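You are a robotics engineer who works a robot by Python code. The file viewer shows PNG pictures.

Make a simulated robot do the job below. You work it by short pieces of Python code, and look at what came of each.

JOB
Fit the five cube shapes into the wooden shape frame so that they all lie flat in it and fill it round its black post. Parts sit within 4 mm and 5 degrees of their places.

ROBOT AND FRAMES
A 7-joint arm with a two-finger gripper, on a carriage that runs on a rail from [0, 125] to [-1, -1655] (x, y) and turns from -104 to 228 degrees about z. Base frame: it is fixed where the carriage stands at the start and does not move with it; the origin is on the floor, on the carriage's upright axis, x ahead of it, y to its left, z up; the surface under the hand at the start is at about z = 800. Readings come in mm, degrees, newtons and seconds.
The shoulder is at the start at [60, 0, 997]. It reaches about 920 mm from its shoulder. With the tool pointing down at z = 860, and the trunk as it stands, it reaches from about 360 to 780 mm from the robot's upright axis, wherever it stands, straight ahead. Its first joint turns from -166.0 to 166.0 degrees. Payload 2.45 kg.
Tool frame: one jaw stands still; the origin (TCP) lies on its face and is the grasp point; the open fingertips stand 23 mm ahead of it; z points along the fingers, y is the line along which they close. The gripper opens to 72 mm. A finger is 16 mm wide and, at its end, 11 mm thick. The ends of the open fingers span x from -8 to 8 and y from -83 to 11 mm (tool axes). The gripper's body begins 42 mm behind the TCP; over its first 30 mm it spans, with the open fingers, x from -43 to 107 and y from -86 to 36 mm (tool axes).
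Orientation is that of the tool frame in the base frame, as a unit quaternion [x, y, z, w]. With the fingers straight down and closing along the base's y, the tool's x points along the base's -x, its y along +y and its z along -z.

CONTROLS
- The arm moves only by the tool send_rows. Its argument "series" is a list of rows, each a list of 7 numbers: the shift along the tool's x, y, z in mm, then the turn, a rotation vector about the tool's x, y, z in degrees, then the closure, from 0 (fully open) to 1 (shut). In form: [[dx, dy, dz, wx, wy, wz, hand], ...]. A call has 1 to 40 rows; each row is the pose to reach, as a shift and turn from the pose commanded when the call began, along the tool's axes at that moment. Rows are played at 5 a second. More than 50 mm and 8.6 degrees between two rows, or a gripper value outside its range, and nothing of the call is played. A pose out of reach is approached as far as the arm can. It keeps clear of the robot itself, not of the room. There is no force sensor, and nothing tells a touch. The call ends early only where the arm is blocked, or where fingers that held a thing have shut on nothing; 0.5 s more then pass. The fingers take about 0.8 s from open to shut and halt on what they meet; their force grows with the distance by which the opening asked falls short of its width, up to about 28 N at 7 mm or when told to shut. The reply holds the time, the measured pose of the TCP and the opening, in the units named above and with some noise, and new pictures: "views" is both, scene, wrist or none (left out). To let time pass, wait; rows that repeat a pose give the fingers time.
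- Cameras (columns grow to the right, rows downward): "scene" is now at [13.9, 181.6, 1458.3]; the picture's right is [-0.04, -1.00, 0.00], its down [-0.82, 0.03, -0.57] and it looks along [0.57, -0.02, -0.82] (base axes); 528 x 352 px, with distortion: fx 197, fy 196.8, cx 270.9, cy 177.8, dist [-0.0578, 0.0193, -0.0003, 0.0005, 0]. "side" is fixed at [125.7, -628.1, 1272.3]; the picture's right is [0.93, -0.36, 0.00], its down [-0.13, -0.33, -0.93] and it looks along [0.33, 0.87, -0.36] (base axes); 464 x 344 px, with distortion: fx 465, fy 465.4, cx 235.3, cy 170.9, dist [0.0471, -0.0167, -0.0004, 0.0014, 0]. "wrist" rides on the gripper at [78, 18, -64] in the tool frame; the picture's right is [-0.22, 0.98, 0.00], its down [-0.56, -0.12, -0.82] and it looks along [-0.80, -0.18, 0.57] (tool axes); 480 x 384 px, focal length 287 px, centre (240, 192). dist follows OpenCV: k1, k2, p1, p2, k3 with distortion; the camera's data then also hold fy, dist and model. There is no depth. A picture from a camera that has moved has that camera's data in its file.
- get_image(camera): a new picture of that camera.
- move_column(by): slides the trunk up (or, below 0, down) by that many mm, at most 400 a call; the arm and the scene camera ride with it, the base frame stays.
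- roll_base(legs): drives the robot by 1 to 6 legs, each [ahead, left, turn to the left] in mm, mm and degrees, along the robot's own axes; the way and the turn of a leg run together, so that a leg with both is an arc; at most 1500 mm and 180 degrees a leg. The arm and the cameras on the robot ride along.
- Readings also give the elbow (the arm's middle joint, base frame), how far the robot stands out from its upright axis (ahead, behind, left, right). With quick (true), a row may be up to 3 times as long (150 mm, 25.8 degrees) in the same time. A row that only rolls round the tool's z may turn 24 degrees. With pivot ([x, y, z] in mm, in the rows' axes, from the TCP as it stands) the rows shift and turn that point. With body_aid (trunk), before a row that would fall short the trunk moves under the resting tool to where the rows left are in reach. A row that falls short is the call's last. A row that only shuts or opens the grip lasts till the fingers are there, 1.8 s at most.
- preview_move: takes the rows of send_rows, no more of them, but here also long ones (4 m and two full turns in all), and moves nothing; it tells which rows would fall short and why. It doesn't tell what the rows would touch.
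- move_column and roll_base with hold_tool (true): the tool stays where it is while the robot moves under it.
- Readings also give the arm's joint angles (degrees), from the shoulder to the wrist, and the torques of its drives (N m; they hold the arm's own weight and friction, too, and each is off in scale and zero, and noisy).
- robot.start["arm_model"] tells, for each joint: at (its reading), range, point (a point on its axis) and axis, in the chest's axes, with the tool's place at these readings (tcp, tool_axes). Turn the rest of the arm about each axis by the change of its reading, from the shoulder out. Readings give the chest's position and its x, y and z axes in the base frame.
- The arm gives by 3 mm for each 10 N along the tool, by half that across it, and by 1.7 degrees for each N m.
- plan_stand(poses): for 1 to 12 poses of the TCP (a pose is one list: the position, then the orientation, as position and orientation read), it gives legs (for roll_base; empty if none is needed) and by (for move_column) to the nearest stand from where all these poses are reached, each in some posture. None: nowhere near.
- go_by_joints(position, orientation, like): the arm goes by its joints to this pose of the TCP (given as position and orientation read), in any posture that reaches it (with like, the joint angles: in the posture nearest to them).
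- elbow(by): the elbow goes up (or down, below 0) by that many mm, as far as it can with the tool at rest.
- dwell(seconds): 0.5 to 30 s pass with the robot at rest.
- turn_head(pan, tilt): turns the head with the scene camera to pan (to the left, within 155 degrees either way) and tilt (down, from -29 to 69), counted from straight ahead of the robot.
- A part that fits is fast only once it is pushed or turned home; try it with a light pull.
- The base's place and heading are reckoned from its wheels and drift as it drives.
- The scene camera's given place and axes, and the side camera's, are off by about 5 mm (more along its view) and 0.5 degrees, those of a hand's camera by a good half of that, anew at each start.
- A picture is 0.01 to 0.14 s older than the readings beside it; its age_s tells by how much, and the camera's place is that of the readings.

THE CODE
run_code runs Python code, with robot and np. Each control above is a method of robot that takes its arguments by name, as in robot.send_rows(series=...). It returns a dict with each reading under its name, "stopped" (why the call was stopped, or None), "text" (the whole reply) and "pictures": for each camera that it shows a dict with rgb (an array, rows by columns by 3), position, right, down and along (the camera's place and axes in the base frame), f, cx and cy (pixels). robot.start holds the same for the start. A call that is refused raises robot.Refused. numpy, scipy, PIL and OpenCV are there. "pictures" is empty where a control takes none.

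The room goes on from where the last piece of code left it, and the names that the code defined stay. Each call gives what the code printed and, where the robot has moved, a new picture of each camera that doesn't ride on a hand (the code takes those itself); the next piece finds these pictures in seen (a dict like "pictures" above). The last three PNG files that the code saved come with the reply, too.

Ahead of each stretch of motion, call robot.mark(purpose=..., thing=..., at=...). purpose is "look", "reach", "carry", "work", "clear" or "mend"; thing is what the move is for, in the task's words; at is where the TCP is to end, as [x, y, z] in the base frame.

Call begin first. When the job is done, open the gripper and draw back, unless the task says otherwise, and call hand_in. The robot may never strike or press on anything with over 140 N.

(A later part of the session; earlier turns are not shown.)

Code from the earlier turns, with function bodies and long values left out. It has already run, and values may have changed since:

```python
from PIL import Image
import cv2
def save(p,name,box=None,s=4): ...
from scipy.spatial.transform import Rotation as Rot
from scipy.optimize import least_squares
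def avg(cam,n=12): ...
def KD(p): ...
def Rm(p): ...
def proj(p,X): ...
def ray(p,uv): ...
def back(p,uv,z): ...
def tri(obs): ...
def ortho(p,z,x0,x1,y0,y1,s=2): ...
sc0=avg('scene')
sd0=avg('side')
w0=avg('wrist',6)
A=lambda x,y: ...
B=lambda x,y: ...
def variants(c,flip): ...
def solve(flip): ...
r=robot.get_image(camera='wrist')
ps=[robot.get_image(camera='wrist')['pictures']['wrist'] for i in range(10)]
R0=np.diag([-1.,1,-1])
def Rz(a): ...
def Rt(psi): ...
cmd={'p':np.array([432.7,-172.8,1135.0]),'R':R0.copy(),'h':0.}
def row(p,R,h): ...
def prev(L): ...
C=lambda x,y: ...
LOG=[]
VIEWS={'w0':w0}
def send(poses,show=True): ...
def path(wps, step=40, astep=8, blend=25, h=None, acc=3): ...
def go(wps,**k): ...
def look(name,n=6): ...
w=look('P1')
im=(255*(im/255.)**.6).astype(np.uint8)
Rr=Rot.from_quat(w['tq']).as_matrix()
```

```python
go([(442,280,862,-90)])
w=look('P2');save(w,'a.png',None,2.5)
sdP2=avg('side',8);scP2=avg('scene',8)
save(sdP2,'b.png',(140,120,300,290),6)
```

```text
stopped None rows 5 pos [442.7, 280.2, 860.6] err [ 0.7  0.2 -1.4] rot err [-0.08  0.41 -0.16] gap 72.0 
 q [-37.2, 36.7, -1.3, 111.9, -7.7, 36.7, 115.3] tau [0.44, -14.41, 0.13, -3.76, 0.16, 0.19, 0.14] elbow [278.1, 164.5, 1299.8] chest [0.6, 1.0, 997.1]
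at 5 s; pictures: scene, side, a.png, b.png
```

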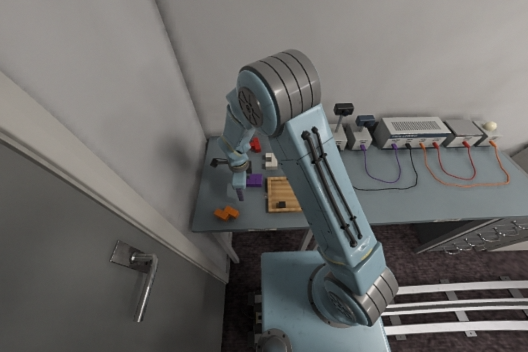

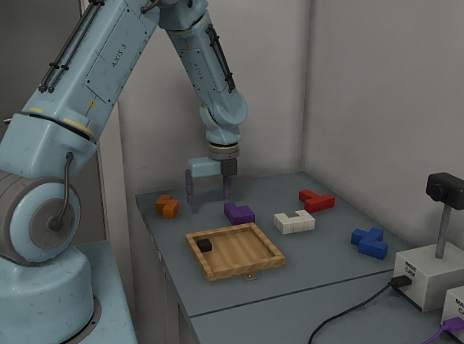

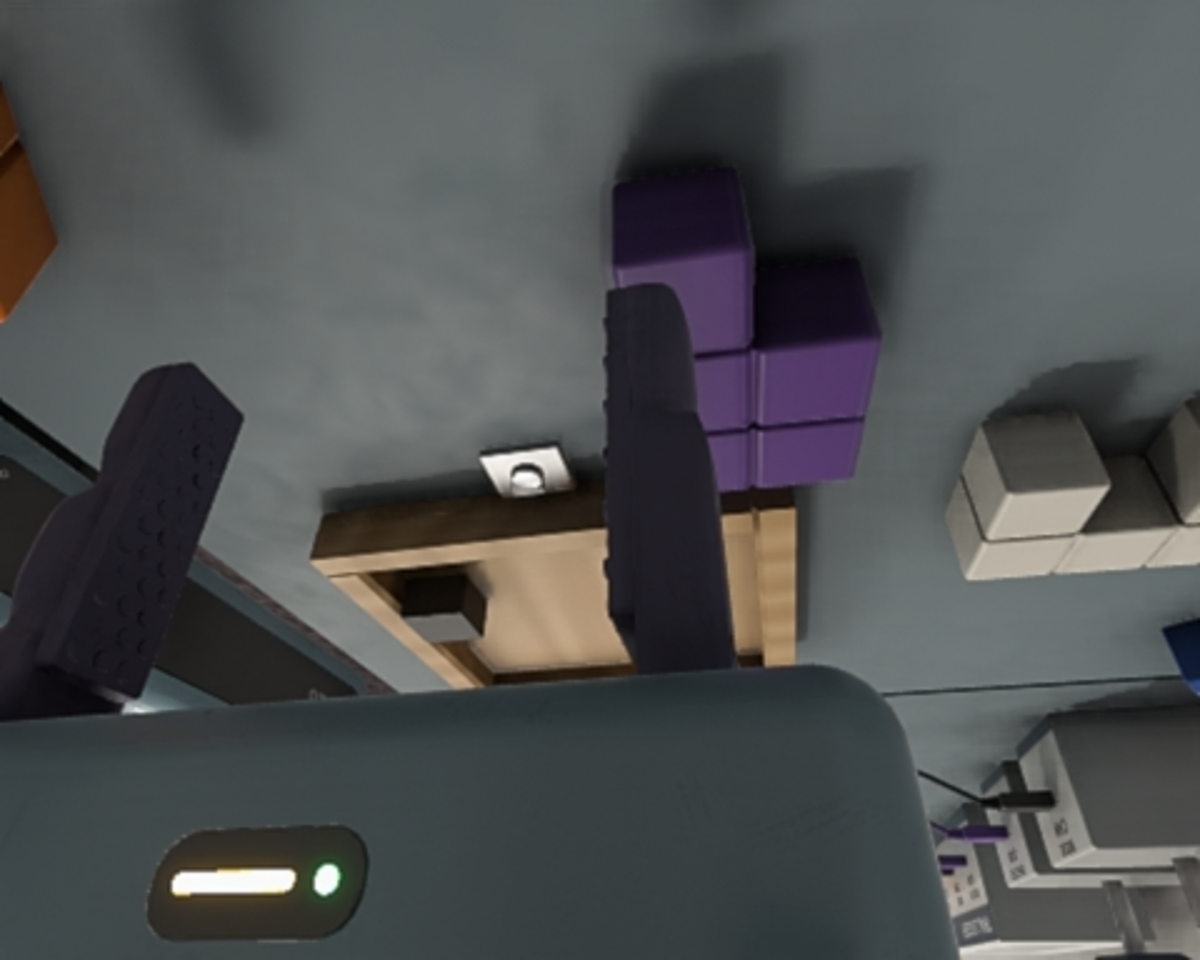

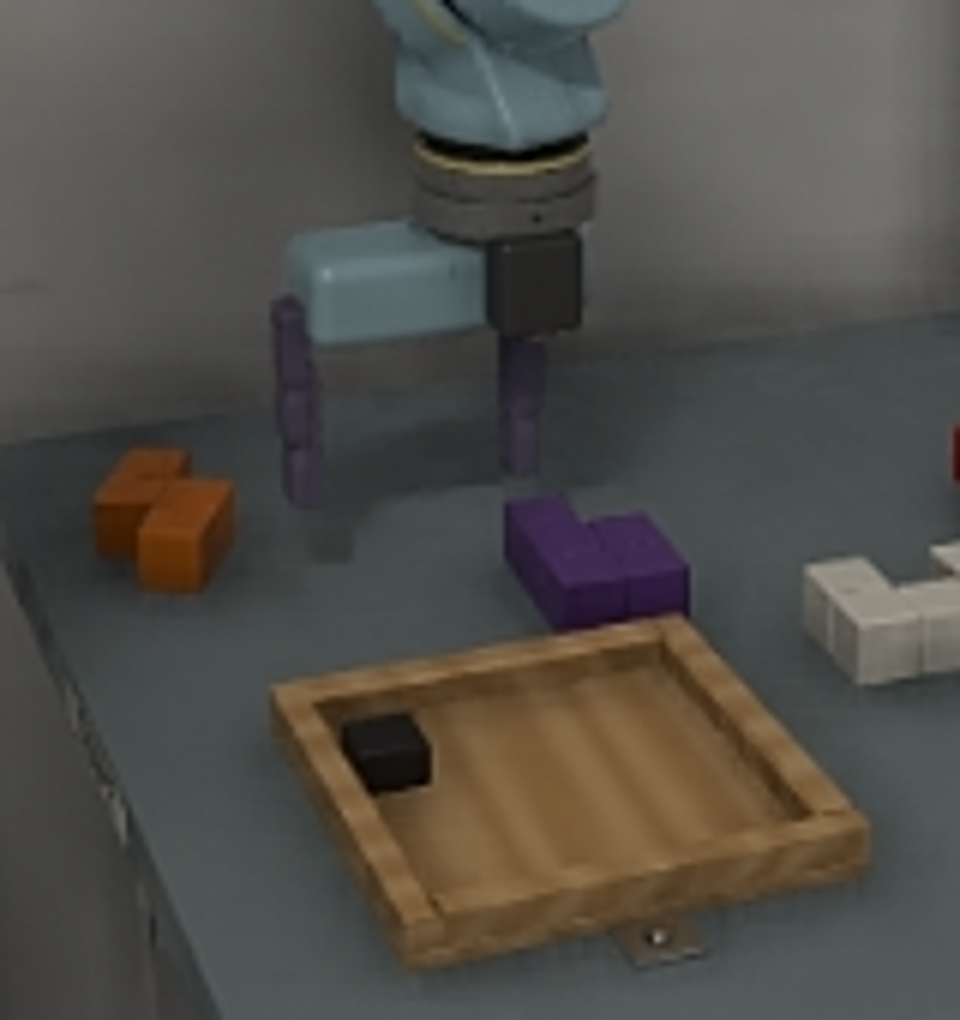

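```python
w2=avg('wrist',6)
print('change between pictures',np.abs(w2['rgbf']-w['rgbf']).mean(),np.abs(cv2.GaussianBlur(w2['rgbf']-w['rgbf'],(5,5),0)).max())
Image.fromarray(np.hstack([ortho(sc0,824,250,750,-50,450,1.4),ortho(scP2,824,250,750,-50,450,1.4)])).save('a.png')
Image.fromarray(np.hstack([ortho(sd0,824,250,750,-50,450,1.4),ortho(sdP2,824,250,750,-50,450,1.4)])).save('b.png')
Image.fromarray(ortho(w,824,290,640,0,350,3)).save('c.png')
```

```text
change between pictures 1.7044514973958333 14.891927083333332
at 5 s; pictures: a.png, b.png, c.png
```

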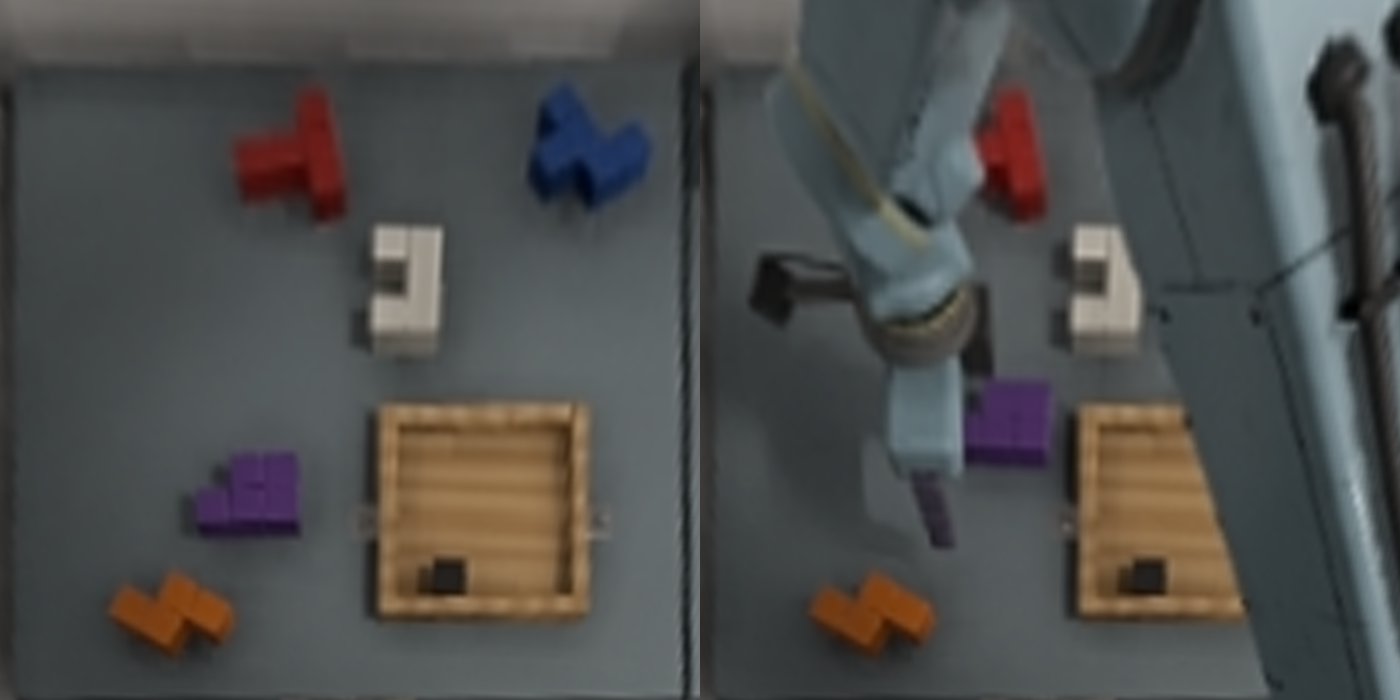

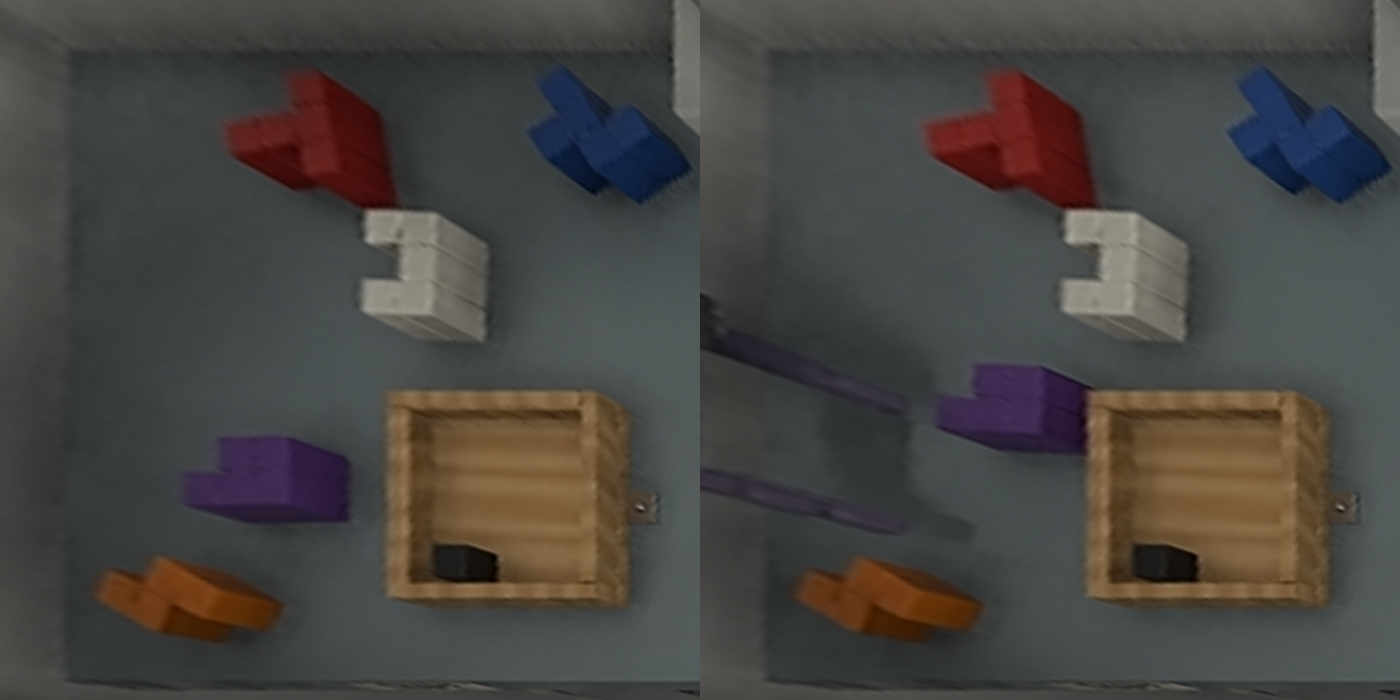

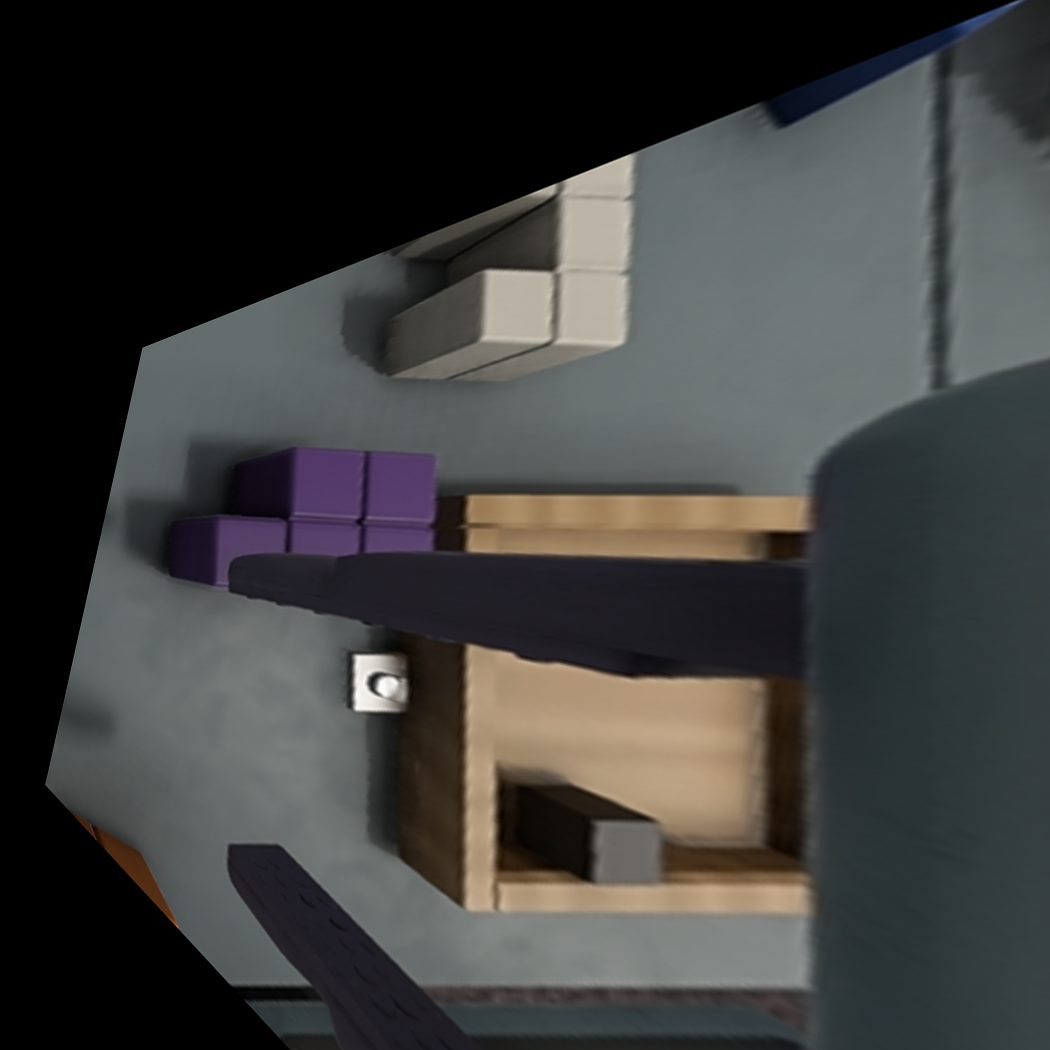

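```python
from scipy.ndimage import map_coordinates
from PIL import ImageDraw
LAY=["SFFUU","SSFFU","TSFUU","TTTPP","T#PPP"]
REF={'P':(3,3),'U':(1,4),'F':(1,2),'S':(1,0),'T':(3,1)}
CELLS={k:[(REF[k][0]-r,REF[k][1]-c) for r in range(5) for c in range(5) if LAY[r][c]==k] for k in REF}
HE_R=np.array([[-.218,.976,-.001],[-.5598,-.126,-.819],[-.7996,-.1778,.5738]]);u,s,v=np.linalg.svd(HE_R);HE_R=u@v
HE_p=np.array([78.,17.7,-64.4])
par={};prior={}
def addp(k,v,s,m=None):
    par[k]=np.atleast_1d(np.array(v,float)).copy();prior[k]=(par[k].copy() if m is None else np.atleast_1d(np.array(m,float)),np.ones(len(par[k]))*np.array(s,float))
addp('he',[0,-2.5,0,0,0,0],[3,3,3,.35,.35,.35],np.zeros(6))
addp('scene',np.zeros(6),[5,5,5,.5,.5,.5]);addp('side',np.zeros(6),[5,5,5,.5,.5,.5])
addp('zt',800,4);addp('cube',[25,24,24,1.2],[2,2,2,.4]) # pitch,size,height,radius
addp('fr',[402,107,0],[20,20,5]);addp('frd',[75,63.3,18,4,12,18],[3,3,4,3,2,4]) # outer half, inner half, rim, floor, post half, post top
addp('pad',[0.3,8,23],[.4,.15,.15])
def rv(a): return Rot.from_rotvec(np.radians(a)).as_matrix()
OBS={}
def toolpose(o,P):
    d=P['t_'+o['name']];return o['tp']+d[:3],rv(d[3:])@o['tR']
def camof(o,P):
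    p=o['pic'];q={k:p[k] for k in ('f','cx','cy','fy','dist') if k in p}
    if o['kind']=='wrist':
        tp,tR=toolpose(o,P);h=P['he'];pos=tp+tR@(HE_p+h[:3]);R=HE_R@rv(h[3:]).T@tR.T
        q['cx']-=.5;q['cy']-=.5
    else:
        d=P[o['kind']];b=o['base'];pos=b['position']+d[:3];R=Rm(b)@rv(d[3:]).T
    q.update(position=pos,right=R[0],down=R[1],along=R[2]);return q
def objpose(key,o,P):
    if key=='tool': return toolpose(o,P)
    v=P[key]
    if key=='fr': return np.array([v[0],v[1],P['zt'][0]]),Rz(v[2])
    if key[1:3]=='_h':  # held, in tool frame (turned upright)
        tp,tR=toolpose(o,P);G=tR@R0;return tp+G@v[:3],G@rv([v[3],v[4],0])@Rz(v[5])
    if key[1:3]=='_f':  # in frame, offset from nominal place
        fp,fR=objpose('fr',o,P);r,c=REF[key[0]];pt=P['cube'][0]
        return fp+fR@np.array([(2-r)*pt+v[0],(2-c)*pt+v[1],P['frd'][3]+(v[3] if len(v)>3 else 0)]),fR@(rv([v[4],v[5],0]) if len(v)>3 else np.eye(3))@Rz(v[2])
    return np.array([v[0],v[1],P['zt'][0]]),Rz(v[2])
E3=np.eye(3)
def geom(key,o,P):
    # edges: A,B (on rounding axis), n1,n2, radius, concave ; boxes
    ed=[];bx=[]
    def boxed(c,hs,rad,skip=lambda n1,n2:False):
        bx.append((c,hs))
        for a in range(3):
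            b_,c_=(a+1)%3,(a+2)%3
            for s1 in(-1,1):
                for s2 in(-1,1):
                    n1=E3[b_]*s1;n2=E3[c_]*s2
                    if skip(n1,n2):continue
                    m=c+n1*(hs[b_]-rad)+n2*(hs[c_]-rad);L=hs[a]-2.5
                    ed.append((m-E3[a]*L,m+E3[a]*L,n1,n2,rad,0))
    if key=='fr':
        ou,inn,rim,fl,ph,pt=P['frd'];pi=P['cube'][0];Z=E3[2]
        for n in (E3[0],E3[1],-E3[0],-E3[1]):
            t=np.array([-n[1],n[0],0])
            ed.append((n*ou-t*(ou-3)+Z*rim,n*ou+t*(ou-3)+Z*rim,n,Z,0,0))
            ed.append((n*ou-t*(ou-3),n*ou-t*14,n,-Z,0,0));ed.append((n*ou+t*14,n*ou+t*(ou-3),n,-Z,0,0))
            ed.append((n*inn-t*(inn-3)+Z*rim,n*inn+t*(inn-3)+Z*rim,-n,Z,0,0))
            ed.append((n*inn-t*(inn-3)+Z*fl,n*inn+t*(inn-3)+Z*fl,-n,Z,0,1))
            ed.append((n*ou+t*ou+Z*3,n*ou+t*ou+Z*(rim-3),n,t,0,0))
            bx.append((n*(ou+inn)/2+Z*rim/2,abs(n)*(ou-inn)/2+abs(t)*ou+Z*rim/2))
        bx.append((Z*fl/2,np.array([ou,ou,fl/2])))
        boxed(np.array([-2*pi,pi,(pt+fl)/2]),np.array([ph,ph,(pt-fl)/2]),0.)
    elif key=='tool':
        po,hw,tz=P['pad'];g=o['pic']['gap']+P['g_'+o['name']][0];V=lambda *a:np.array(a,float)
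        ed.append((V(hw,po,tz-2),V(hw,po,-22),E3[0],-E3[1],0,0))
        ed.append((V(hw,po+1,tz),V(hw,po+2.5,tz),E3[0],E3[2],0,0))
        ed.append((V(-hw,-g-po,tz-2),V(-hw,-g-po,-22),-E3[0],E3[1],0,0))
        ed.append((V(-hw+1.5,-g-po,tz),V(hw-1.5,-g-po,tz),E3[2],E3[1],0,0))
    else:
        pi,a,h,rad=P['cube'];cs=CELLS[key[0]]
        for i,j in cs:
            def skip(n1,n2):
                return any(n[2]==0 and (i+int(n[0]),j+int(n[1])) in cs for n in(n1,n2))
            boxed(np.array([i*pi,j*pi,h/2]),np.array([a/2,a/2,h/2]),rad,skip)
    return [np.array([e[k] for e in ed]) for k in range(6)],bx
_gc={}
def geomc(key,o,P):
    k=(key if key in('fr','tool') else key[0],P['cube'].tobytes(),P['frd'].tobytes() if key=='fr' else 0,(P['pad'].tobytes(),o['pic']['gap']+P['g_'+o['name']][0]) if key=='tool' else 0)
    if k not in _gc:
        if len(_gc)>3000:_gc.clear()
        _gc[k]=geom(key,o,P)
    return _gc[k]
def gmask(o,cam):
    m=np.zeros(o['pic']['rgb'].shape[:2],np.uint8)
    if o['kind']=='wrist':
        for poly in ([(603,285),(665,279),(690,310),(700,410),(718,460),(740,670),(636,675),(605,615)],[(0,715),(820,660),(880,690),(920,770),(965,960),(0,960)]):
            cv2.fillPoly(m,[(np.array(poly)/2.5).round().astype(np.int32)],1)
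        tp,tR=toolpose(o,par);g=o['pic']['gap']
        X=np.array([[x,y,z] for x in(-8.3,8.3) for y,z in[(-g,23),(-g-11,23),(-g,-42),(-g-17,-42),(-g-15,-5)]])
        cv2.fillConvexPoly(m,cv2.convexHull(proj(cam,tp+X@tR.T).round().astype(np.int32)),1)
        m=cv2.dilate(m,np.ones((7,7),np.uint8))
    for poly in o.get('mask',[]): cv2.fillPoly(m,[np.array(poly,np.int32)],1)
    return m
def samples(o,sp=4):
    cam=camof(o,par);m=gmask(o,cam);H,W=m.shape;out={}
    poses={k:objpose(k,o,par) for k in o['objs']}
    for k in o['objs']:
        (A_,B_,n1,n2,rad,cc),_=geomc(k,o,par);p,R=poses[k];cl=R.T@(cam['position']-p)
        I=[];T=[];N=[];KI=[]
        for i in range(len(A_)):
            d=cl-A_[i];v1=d@n1[i]>rad[i];v2=d@n2[i]>rad[i]
            if not(v1 or v2) or (cc[i] and not(v1 and v2)):continue
            if v1 and v2: n=(n1[i]+n2[i])/2**.5
            else:
                a,b=d@n1[i],d@n2[i];n=abs(b)*n1[i]+abs(a)*n2[i];n/=np.linalg.norm(n)
            Xw=p+np.array([A_[i],B_[i]])@R.T
            if ((Xw-cam['position'])@cam['along']).max()<20:continue
            uv=proj(cam,Xw);ns=int(np.clip(np.linalg.norm(uv[1]-uv[0])/sp,2,60))
            for t in (np.arange(ns)+.5)/ns: I.append(i);T.append(t);N.append(n);KI.append(2 if (cc[i] or min(n1[i][2],n2[i][2])<0 and k!='tool') else int(v1 and v2))
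        if not I: continue
        I=np.array(I);T=np.array(T);N=np.array(N);KI=np.array(KI)
        X=p+(A_[I]+(B_-A_)[I]*T[:,None]+N*rad[I][:,None])@R.T
        uv=proj(cam,X);dd=(B_-A_)[I];tg=proj(cam,X+.01*dd@R.T)-uv;tg/=np.linalg.norm(tg,axis=1)[:,None]
        ok=(uv[:,0]>4)&(uv[:,0]<W-5)&(uv[:,1]>4)&(uv[:,1]<H-5)&((X-cam['position'])@cam['along']>20)
        if k!='tool':
            ui=np.clip(uv.round().astype(int),0,[W-1,H-1]);ok&=m[ui[:,1],ui[:,0]]==0
            for k2 in o['objs']:
                p2,R2=poses[k2];O=(X-p2)@R2;D=(cam['position']-X)@R2;D/=np.linalg.norm(D,axis=1)[:,None];D[abs(D)<1e-9]=1e-9
                for c,hs in geomc(k2,o,par)[1]:
                    own=(abs(O-c)<=hs+1e-3).all(1)&(k2==k)&(k!='fr')
                    h2=hs-.05;t1=(c-h2-O)/D;t2=(c+h2-O)/D
                    tn=np.minimum(t1,t2).max(1);tf=np.maximum(t1,t2).min(1)
                    ok&=~((tf>np.maximum(tn,0))&~own)
        out[k]=dict(I=I[ok],T=T[ok],N=N[ok],uv=uv[ok],tg=tg[ok],kind=KI[ok])
    return out
def match(o,rng=3):
    S=samples(o,4 if o['kind']=='wrist' else 3);img=o['pic']['rgbf']
    if 'g' not in o: o['g']=[cv2.GaussianBlur(img[...,c],(0,0),.5) for c in range(3)]
    alluv=np.vstack([s['uv'] for s in S.values()]);alltg=np.vstack([s['tg'] for s in S.values()]);allid=np.concatenate([s['I']+1000*j for j,s in enumerate(S.values())])
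    ds=np.arange(-rng-1,rng+1.01,.25)
    for j,(k,s) in enumerate(S.items()):
        if len(s['I'])==0: continue
        nr=np.c_[-s['tg'][:,1],s['tg'][:,0]]
        pts=s['uv'][:,None,None,:]+ds[None,:,None,None]*nr[:,None,None,:]+np.array([-1.2,0,1.2])[None,None,:,None]*s['tg'][:,None,None,:]
        pr=np.stack([map_coordinates(g,[pts[...,1],pts[...,0]],order=3,mode='nearest').mean(2) for g in o['g']],-1)
        gr=np.linalg.norm(pr[:,4:]-pr[:,:-4],axis=2);dd=ds[2:-2]
        pk=(gr[:,1:-1]>=gr[:,:-2])&(gr[:,1:-1]>gr[:,2:]);sc=gr[:,1:-1]*pk*np.exp(-.5*(dd[1:-1]/rng)**2)
        b=sc.argmax(1)+1;ar=np.arange(len(b));g0,g1,g2=gr[ar,b-1],gr[ar,b],gr[ar,b+1]
        off=dd[b]+.25*.5*(g0-g2)/np.minimum(g0-2*g1+g2,-1e-6)
        D=alluv[None]-s['uv'][:,None];dn=abs((D*nr[:,None]).sum(2));dt=abs((D*s['tg'][:,None]).sum(2))
        amb=((dn<(3.2 if o['kind']=='wrist' else 2.2))&(dt<2.5)&(allid[None]!=(s['I']+1000*j)[:,None])&(abs(s['tg']@alltg.T)>.7)).any(1)
        ok=(sc.max(1)>0)&(g1>5)&~amb
        s.update(nr=nr,m=s['uv']+nr*off[:,None],w=np.clip(g1/20,.3,1)*np.array([1,1 if k=='fr' else .3,.5])[s['kind']]*(1 if o['kind']=='wrist' else .7))
        for f in list(s): s[f]=s[f][ok]
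    o['S']={k:s for k,s in S.items() if len(s['I'])}
def vres(o,P,split=False):
    cam=camof(o,P);rs={}
    for k,s in o['S'].items():
        (A_,B_,n1,n2,rad,cc),_=geomc(k,o,P);p,R=objpose(k,o,P);I=s['I']
        X=p+(A_[I]+(B_-A_)[I]*s['T'][:,None]+s['N']*rad[I][:,None])@R.T
        rs[k]=((proj(cam,X)-s['m'])*s['nr']).sum(1)
    return rs if split else np.concatenate(list(rs.values()))
def deps(o):
    d={'zt','cube','frd','fr'}|set(o['objs'])
    return d|({'he','pad','t_'+o['name'],'g_'+o['name']} if o['kind']=='wrist' else {o['kind']})
SD={}
def fit(names=None,keys=None,rngs=(3,2,2),it=4):
    os_=[OBS[n] for n in (names or OBS)]
    if keys is None: keys=[k for k in par if any(k in deps(o) for o in os_)]
    idx={};n=0
    for k in keys: idx[k]=np.arange(n,n+len(par[k]));n+=len(par[k])
    for rng in rngs:
        for o in os_: match(o,rng)
        Js=[]
        for o in os_:
            r=vres(o,par);J=np.zeros((len(r),n))
            for k in keys:
                if k in deps(o):
                    for i in range(len(par[k])):
                        P2=dict(par);P2[k]=par[k].copy();P2[k][i]+=.01;J[:,idx[k][i]]=(vres(o,P2)-r)/.01
            Js.append(J)
        for _ in range(it):
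            Hh=np.zeros((n,n));g=np.zeros(n)
            for o,J in zip(os_,Js):
                r=vres(o,par);w=np.concatenate([s['w'] for s in o['S'].values()])**2/.6**2/(1+(r/(rng*.22))**2)
                Hh+=J.T@(J*w[:,None]);g+=J.T@(w*r)
            for k in keys:
                m,s=prior[k];Hh[idx[k],idx[k]]+=1/s**2;g[idx[k]]+=(par[k]-m)/s**2
            dx=-np.linalg.solve(Hh,g)
            for k in keys: par[k]=par[k]+dx[idx[k]]
    sd=np.sqrt(np.diag(np.linalg.inv(Hh)))
    for k in keys: SD[k]=sd[idx[k]]
def report(keys=None,names=None):
    for k in keys or par: print(k,par[k].round(2),'+-',SD.get(k,np.zeros(1)).round(2))
    for n in names or OBS: print(n,{k:(len(r),round(float(np.median(abs(r))),2)) for k,r in vres(OBS[n],par,True).items()})
def addw(name,objs):
    p=VIEWS[name];Rr=Rot.from_quat(p['tq']).as_matrix();Rc=Rm(p).T@HE_R
    tR=Rot.from_matrix(np.array([Rr,Rc])).mean().as_matrix()
    tp=(p['tp']+(p['position']-tR@HE_p)+p['cp'])/3
    OBS[name]=dict(name=name,kind='wrist',pic=p,tp=tp,tR=tR,objs=list(objs))
    addp('t_'+name,np.zeros(6),[.5,.5,.5,.15,.15,.15]);addp('g_'+name,0,.3)
def draw(name,fn,box=None,s=2.5,gam=.75):
    o=OBS[name];im=Image.fromarray((255*(o['pic']['rgb']/255.)**gam).astype(np.uint8));box=box or (0,0,im.width,im.height)
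    im=im.crop(box);im=im.resize((int(im.width*s),int(im.height*s)),Image.BICUBIC);d=ImageDraw.Draw(im)
    for k,S in samples(o,3).items():
        for uv,t in zip(S['uv'],S['tg']):
            c=(uv+.5-box[:2])*s-.5;d.line([tuple((c-t*1.5).round()),tuple((c+t*1.5).round())],fill=(0,255,0))
    im.save(fn)
np.set_printoptions(suppress=True,linewidth=170)
addp('P_0',[426,280,0],[30,30,20]);addp('P_1',[477,243,-1.5],[30,30,20]);addp('U_0',[561.5,151,-2],[30,30,20]);addp('F_0',[671,42,213],[30,30,20])
addp('T_0',[652,252,190],[30,30,20]);addp('S_0',[338,327,55],[30,30,20])
addw('P1',['fr','P_0','U_0','tool']);addw('P2',['fr','P_1','U_0','tool'])
import time;t0=time.time()
fit(keys=['fr','P_0','P_1','U_0','zt'],rngs=(8,6));fit(rngs=(5,4,3,2,2));print(time.time()-t0);report()
draw('P1','a.png');draw('P2','b.png')
```

```text
1.9800739288330078
he [ 1.94 -2.56 -0.46  0.12  0.17 -0.5 ] +- [0.85 0.63 0.93 0.1  0.12 0.24]
scene [0. 0. 0. 0. 0. 0.] +- [0.]
side [0. 0. 0. 0. 0. 0.] +- [0.]
zt [799.] +- [1.63]
cube [25.06 24.5  24.62  1.22] +- [0.22 0.27 0.44 0.34]
fr [400.39 107.45   0.27] +- [1.05 2.12 0.27]
frd [75.55 65.14 17.48  4.83 11.32 21.28] +- [0.62 0.54 0.5  0.6  0.19 0.53]
pad [ 0.5   7.87 23.  ] +- [0.35 0.14 0.15]
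P_0 [425.33 280.49   1.51] +- [0.74 1.06 0.54]
P_1 [477.98 241.6   -3.03] +- [0.69 1.33 0.34]
U_0 [563.23 152.34  -1.79] +- [1.24 1.94 0.37]
F_0 [671.  42. 213.] +- [0.]
T_0 [652. 252. 190.] +- [0.]
S_0 [338. 327.  55.] +- [0.]
t_P1 [-0.29 -0.16 -0.15 -0.03  0.01 -0.01] +- [0.41 0.38 0.48 0.11 0.1  0.12]
g_P1 [0.01] +- [0.22]
t_P2 [ 0.29  0.16  0.16  0.05 -0.07  0.02] +- [0.41 0.38 0.47 0.12 0.1  0.12]
g_P2 [0.03] +- [0.22]
P1 {'fr': (218, 0.11), 'P_0': (37, 0.11), 'U_0': (100, 0.15), 'tool': (55, 0.19)}
P2 {'fr': (151, 0.14), 'P_1': (69, 0.24), 'U_0': (80, 0.17), 'tool': (54, 0.13)}
at 5 s; pictures: a.png, b.png
```

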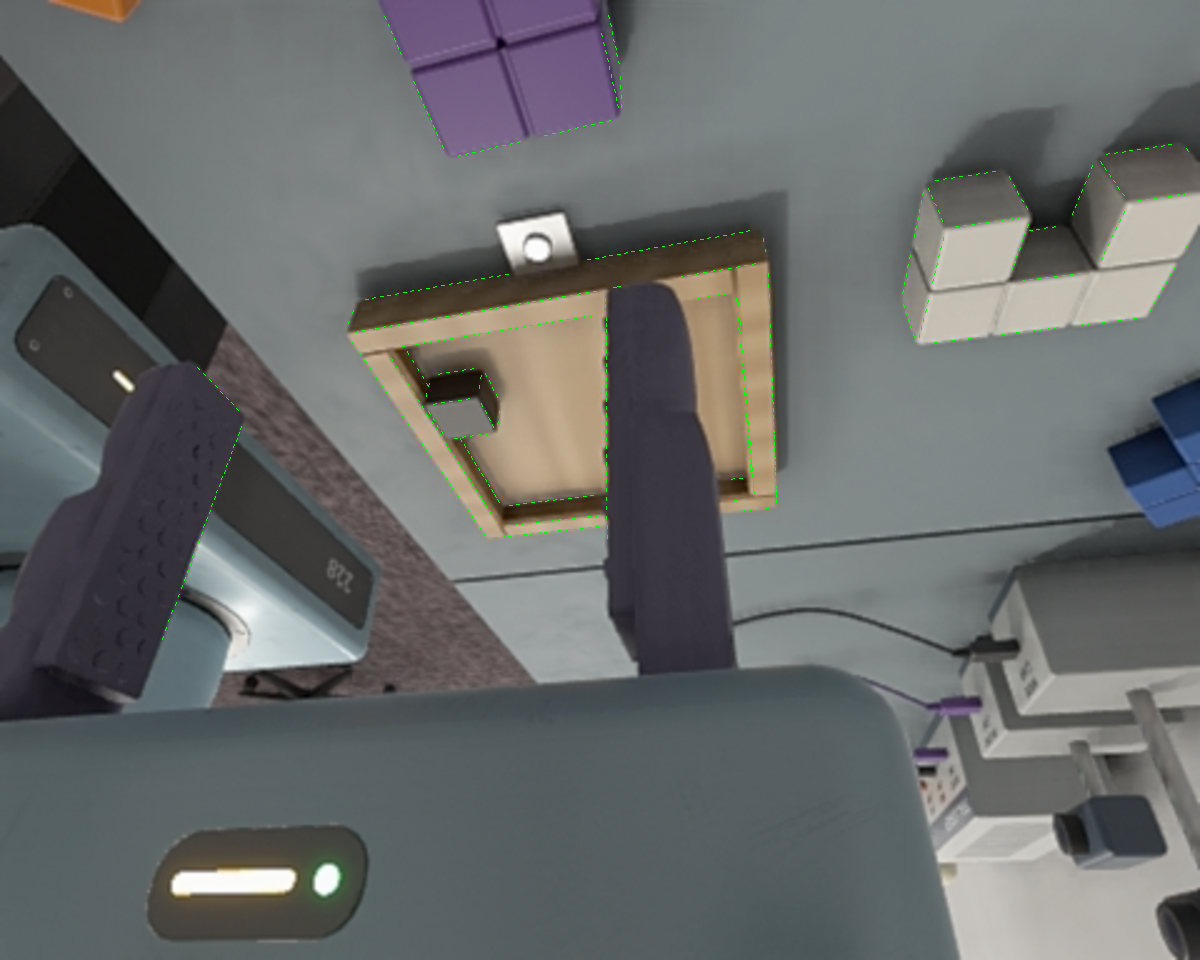

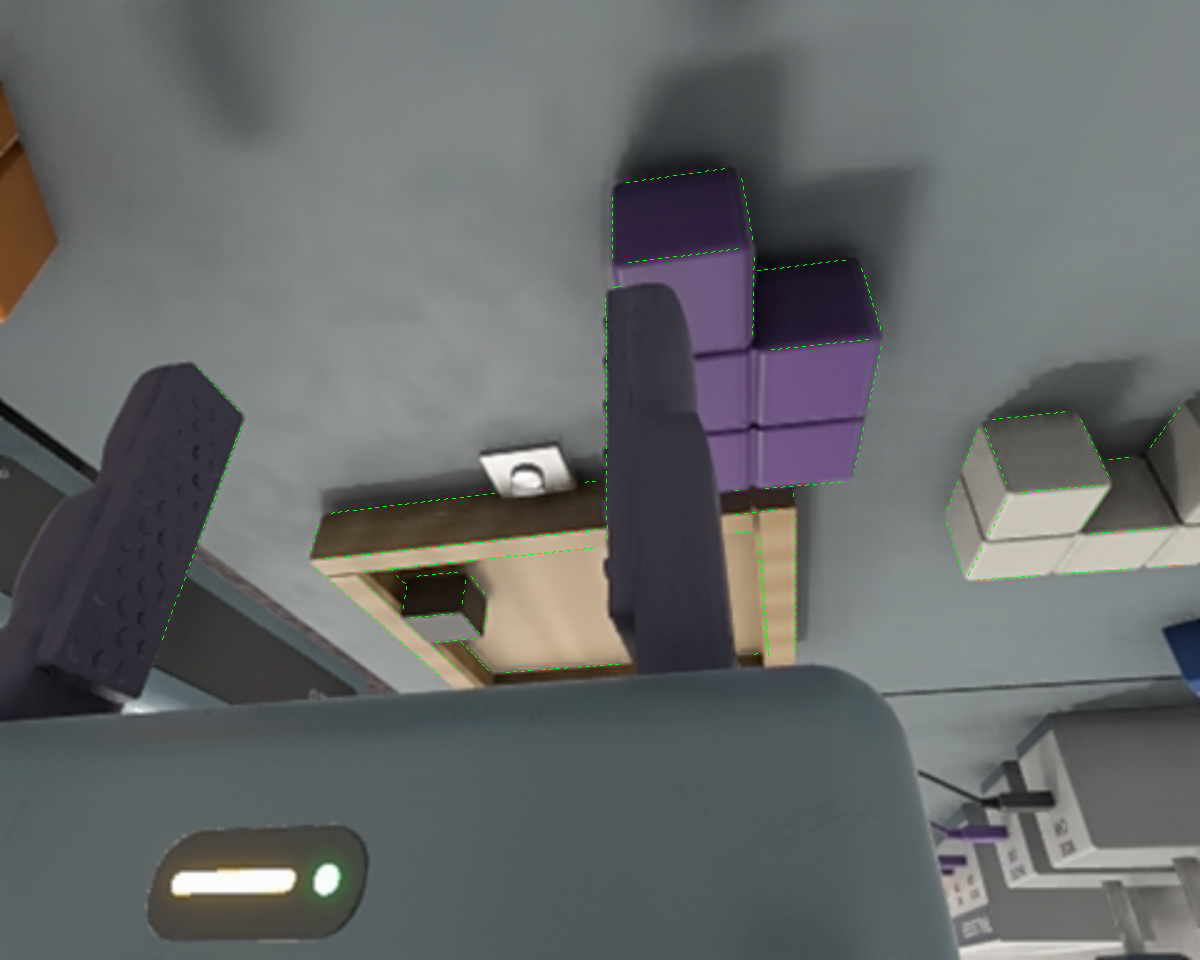

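```python
def addf(name,kind,pic,objs,mask=[]):
    OBS[name]=dict(name=name,kind=kind,pic=pic,base=sc0 if kind=='scene' else sd0,objs=list(objs),mask=mask)
# initialise the fixed cameras on frame and U/P corners
fp,fR=objpose('fr',None,par);ou=par['frd'][0];rim=par['frd'][2]
X=[fp+fR@np.array([a*ou,b*ou,rim]) for a,b in[(-1,1),(-1,-1),(1,-1),(1,1)]]
up,uR=objpose('U_0',None,par);X+=[up+uR@np.array([37,-12,24.5]),up+uR@np.array([-37,-12,24.5])];X=np.array(X)
uvs={'scene':[A(*a) for a in[(549,636),(845,627),(805,391),(541,399),(611,229),(612,321)]],'side':[B(*b) for b in[(220,298),(308,463),(620,387),(495,251),(740,237),(611,262)]]}
allo=['fr','P_0','U_0','F_0','T_0','S_0']
addf('sc0','scene',sc0,allo);addf('sd0','side',sd0,allo)
for n,k in[('sc0','scene'),('sd0','side')]:
    f=lambda d:np.r_[((proj(camof(OBS[n],{k:d}),X)-uvs[k])/.5).ravel(),d/prior[k][1]]
    par[k]=least_squares(f,np.zeros(6)).x
cs=camof(OBS['sc0'],par)
for k,pix in[('T_0',(405,215)),('F_0',(828,190)),('S_0',(230,893))]:
    uv=proj(sc0,[750-pix[1]/2,450-pix[0]/2,824]);print(k,back(cs,uv,824));par[k][:2]=back(cs,uv,824)[0,:2]
addw('w0',['F_0']);w0['gap']=72.
fit(['sc0','sd0'],keys=['T_0','F_0','S_0'],rngs=(4,3,2))
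fit(rngs=(4,3,2,2));report()
draw('sc0','a.png',(190,120,340,240),7);draw('sd0','b.png',(130,160,420,310),4.5);draw('w0','c.png',(330,20,480,140),6)
```

```text
T_0 [[652.82302287 254.26574247 824.        ]]
F_0 [[666.82128049  40.93034373 824.        ]]
S_0 [[309.04544089 339.59900429 824.        ]]
he [ 1.33 -2.58 -0.13  0.13  0.17 -0.35] +- [0.75 0.57 0.81 0.09 0.11 0.17]
scene [ 3.03  2.28  1.22  0.26 -0.38  0.09] +- [2.91 3.76 3.71 0.29 0.25 0.23]
side [-0.85  0.05 -0.35 -0.09 -0.25  0.14] +- [3.21 3.09 2.99 0.15 0.15 0.19]
zt [800.12] +- [1.02]
cube [24.84 24.27 24.34  1.18] +- [0.1  0.18 0.37 0.33]
fr [400.2  108.97   0.15] +- [0.67 1.01 0.19]
frd [74.96 64.58 17.24  4.69 11.25 21.02] +- [0.24 0.23 0.37 0.5  0.17 0.41]
pad [ 0.41  7.92 23.  ] +- [0.32 0.13 0.15]
P_0 [425.25 280.56   1.43] +- [0.65 0.84 0.48]
P_1 [477.49 241.92  -3.16] +- [0.57 0.9  0.28]
U_0 [561.82 153.24  -1.9 ] +- [0.7  1.01 0.31]
F_0 [667.14  39.23 214.42] +- [1.2  1.27 0.6 ]
T_0 [656.69 252.79 191.05] +- [1.42 1.9  1.8 ]
S_0 [313.76 342.16  60.37] +- [1.28 1.79 1.63]
t_P1 [-0.32 -0.07 -0.42 -0.    0.01  0.01] +- [0.4  0.37 0.39 0.11 0.1  0.11]
g_P1 [0.] +- [0.22]
t_P2 [ 0.31  0.12  0.41  0.03 -0.07  0.03] +- [0.41 0.38 0.39 0.12 0.1  0.12]
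g_P2 [0.03] +- [0.22]
t_w0 [-0.01 -0.07 -0.   -0.04  0.   -0.03] +- [0.49 0.49 0.49 0.13 0.13 0.14]
g_w0 [0.] +- [0.3]
P1 {'fr': (217, 0.1), 'P_0': (37, 0.11), 'U_0': (99, 0.17), 'tool': (55, 0.15)}
P2 {'fr': (151, 0.14), 'P_1': (68, 0.24), 'U_0': (81, 0.17), 'tool': (54, 0.09)}
sc0 {'fr': (38, 0.18), 'P_0': (22, 0.15), 'U_0': (26, 0.13), 'F_0': (43, 0.13), 'T_0': (21, 0.11), 'S_0': (18, 0.08)}
sd0 {'fr': (201, 0.18), 'P_0': (30, 0.14), 'U_0': (35, 0.2), 'F_0': (43, 0.17), 'T_0': (31, 0.11), 'S_0': (27, 0.07)}
w0 {'F_0': (46, 0.25)}
at 5 s; pictures: a.png, b.png, c.png
```

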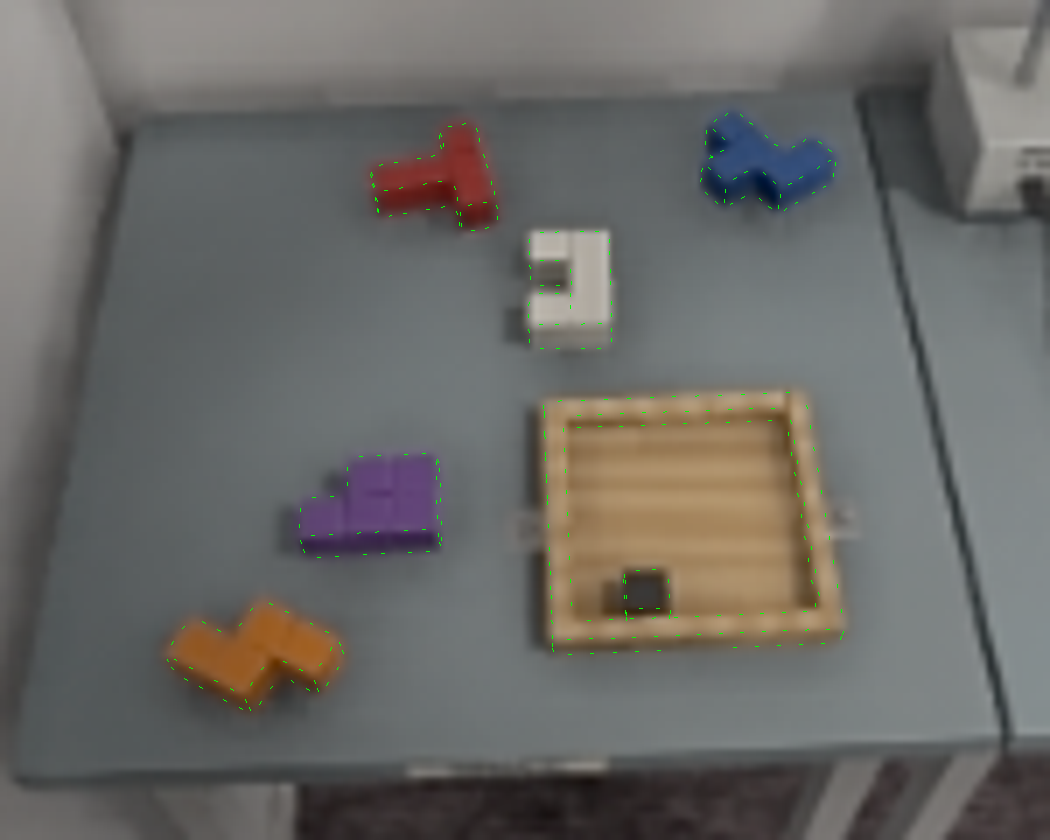

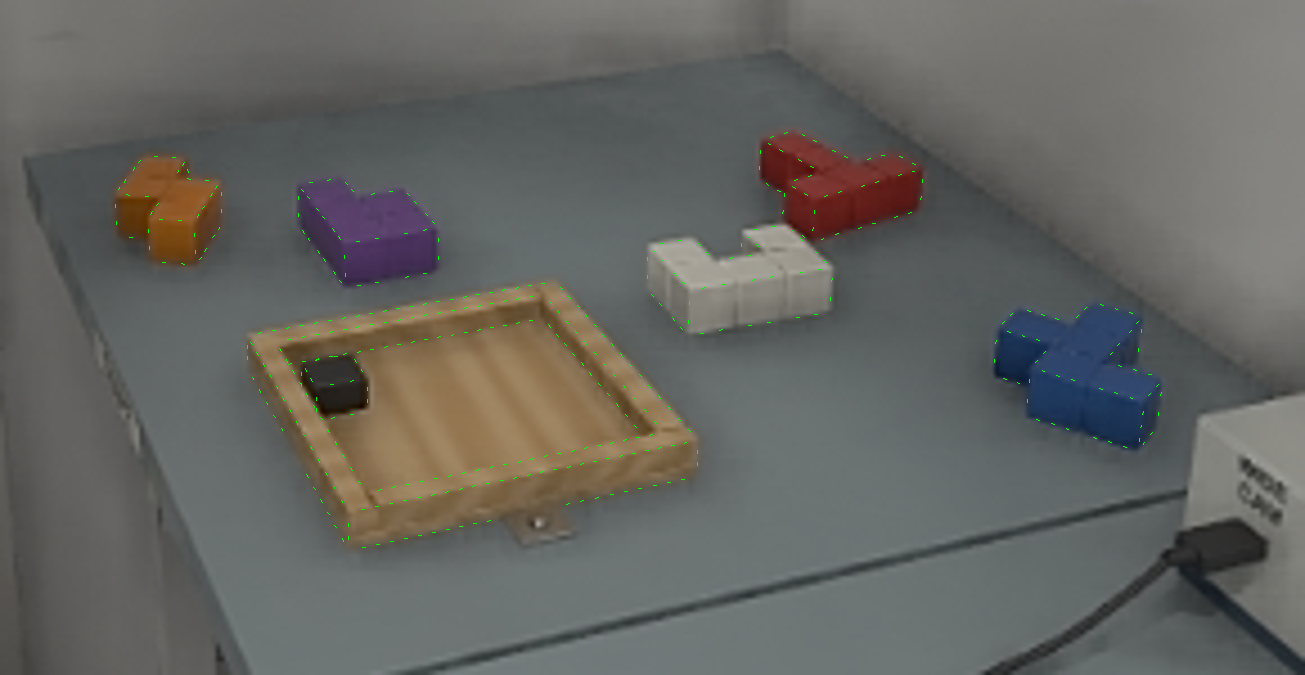

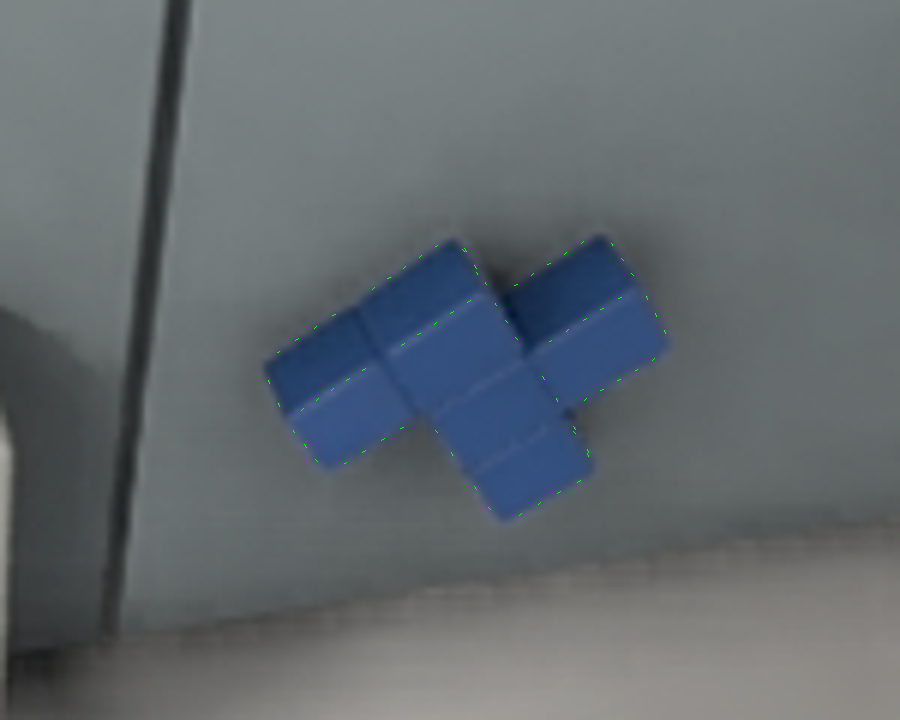

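```python
cmd['rc']=np.zeros(3)
def go(wps,rc=None,extra=None,**k):
    L,psi=path(wps,**k);rc0=cmd['rc'];rc=rc0 if rc is None else np.array(rc,float);n=len(L)
    L=[(p,rv(rc0+(rc-rc0)*min(1,(i+1)/min(n,2)))@R,h) for i,(p,R,h) in enumerate(L)]
    if extra is not None: L+=[(L[-1][0],L[-1][1],h) for h in extra]
    r=send(L);cmd['psi']=psi;cmd['rc']=rc;return r
def terr(name):
    o=OBS[name];tp,tR=toolpose(o,par);return tp-o['pic']['cp'],Rot.from_matrix(tR@o['pic']['cR'].T).as_rotvec(degrees=True)
def grasp(key,loc,psirel,depth,clear=0.):
    p,R=objpose(key,None,par);psi=par[key][2]+psirel
    return p+R@np.array([*loc,par['cube'][2]-depth+23])+Rt(psi)[:,1]*clear,psi
print(terr('P1'),terr('P2'))
g,psi=grasp('P_1',(12.15,-2),-90,9.5,2.5);print(g,psi)
robot.mark(purpose='reach',thing='purple P cube shape',at=g.round(1).tolist())
go([(g[0],g[1],857,psi)],rc=-terr('P2')[1])
w=look('P3');addw('P3',['fr','P_1','U_0','tool']);fit(['P3'],keys=['t_P3'],rngs=(5,3));fit();report(['he','zt','cube','fr','frd','P_1','t_P3'],['P3']);print(terr('P3'))
draw('P3','a.png')
```

```text
(array([-0.37123901,  0.61233923, -0.24797695]), array([-0.08281262,  0.37149213, -0.10686116])) (array([ 0.74934469, -0.25659363, -0.72706807]), array([-0.03903105,  0.32941755, -0.09076441]))
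[492.0090859  239.11304662 837.96200161] -93.16457690346004
stopped None rows 4 pos [492.6, 239.4, 856.8] err [ 0.6  0.3 -0.2] rot err [ 0.04  0.25 -0.  ] gap 72.0 
 q [-30.4, 38.9, -2.1, 107.9, -7.5, 38.4, 110.0] tau [-0.36, -14.56, -0.36, -4.2, 0.09, 0.16, 0.2] elbow [304.7, 144.3, 1288.1] chest [0.4, 0.9, 997.1]
he [ 1.91 -2.61 -0.21  0.14  0.13 -0.5 ] +- [0.68 0.55 0.79 0.08 0.1  0.15]
zt [800.49] +- [0.93]
cube [24.86 24.2  24.41  1.16] +- [0.09 0.16 0.3  0.31]
fr [400.55 109.79   0.28] +- [0.6  0.93 0.17]
frd [74.88 64.58 17.14  4.76 11.23 20.98] +- [0.23 0.21 0.31 0.38 0.13 0.33]
P_1 [477.48 242.96  -3.17] +- [0.54 0.79 0.27]
t_P3 [ 0.33 -0.38  0.03 -0.01 -0.03  0.03] +- [0.35 0.33 0.33 0.1  0.08 0.1 ]
P3 {'fr': (158, 0.09), 'P_1': (19, 1.23), 'U_0': (137, 0.18), 'tool': (54, 0.15)}
(array([ 0.65610476, -0.65785497,  0.25090183]), array([-0.03111067,  0.26529132,  0.02683631]))
at 6 s; pictures: scene, side, a.png
```

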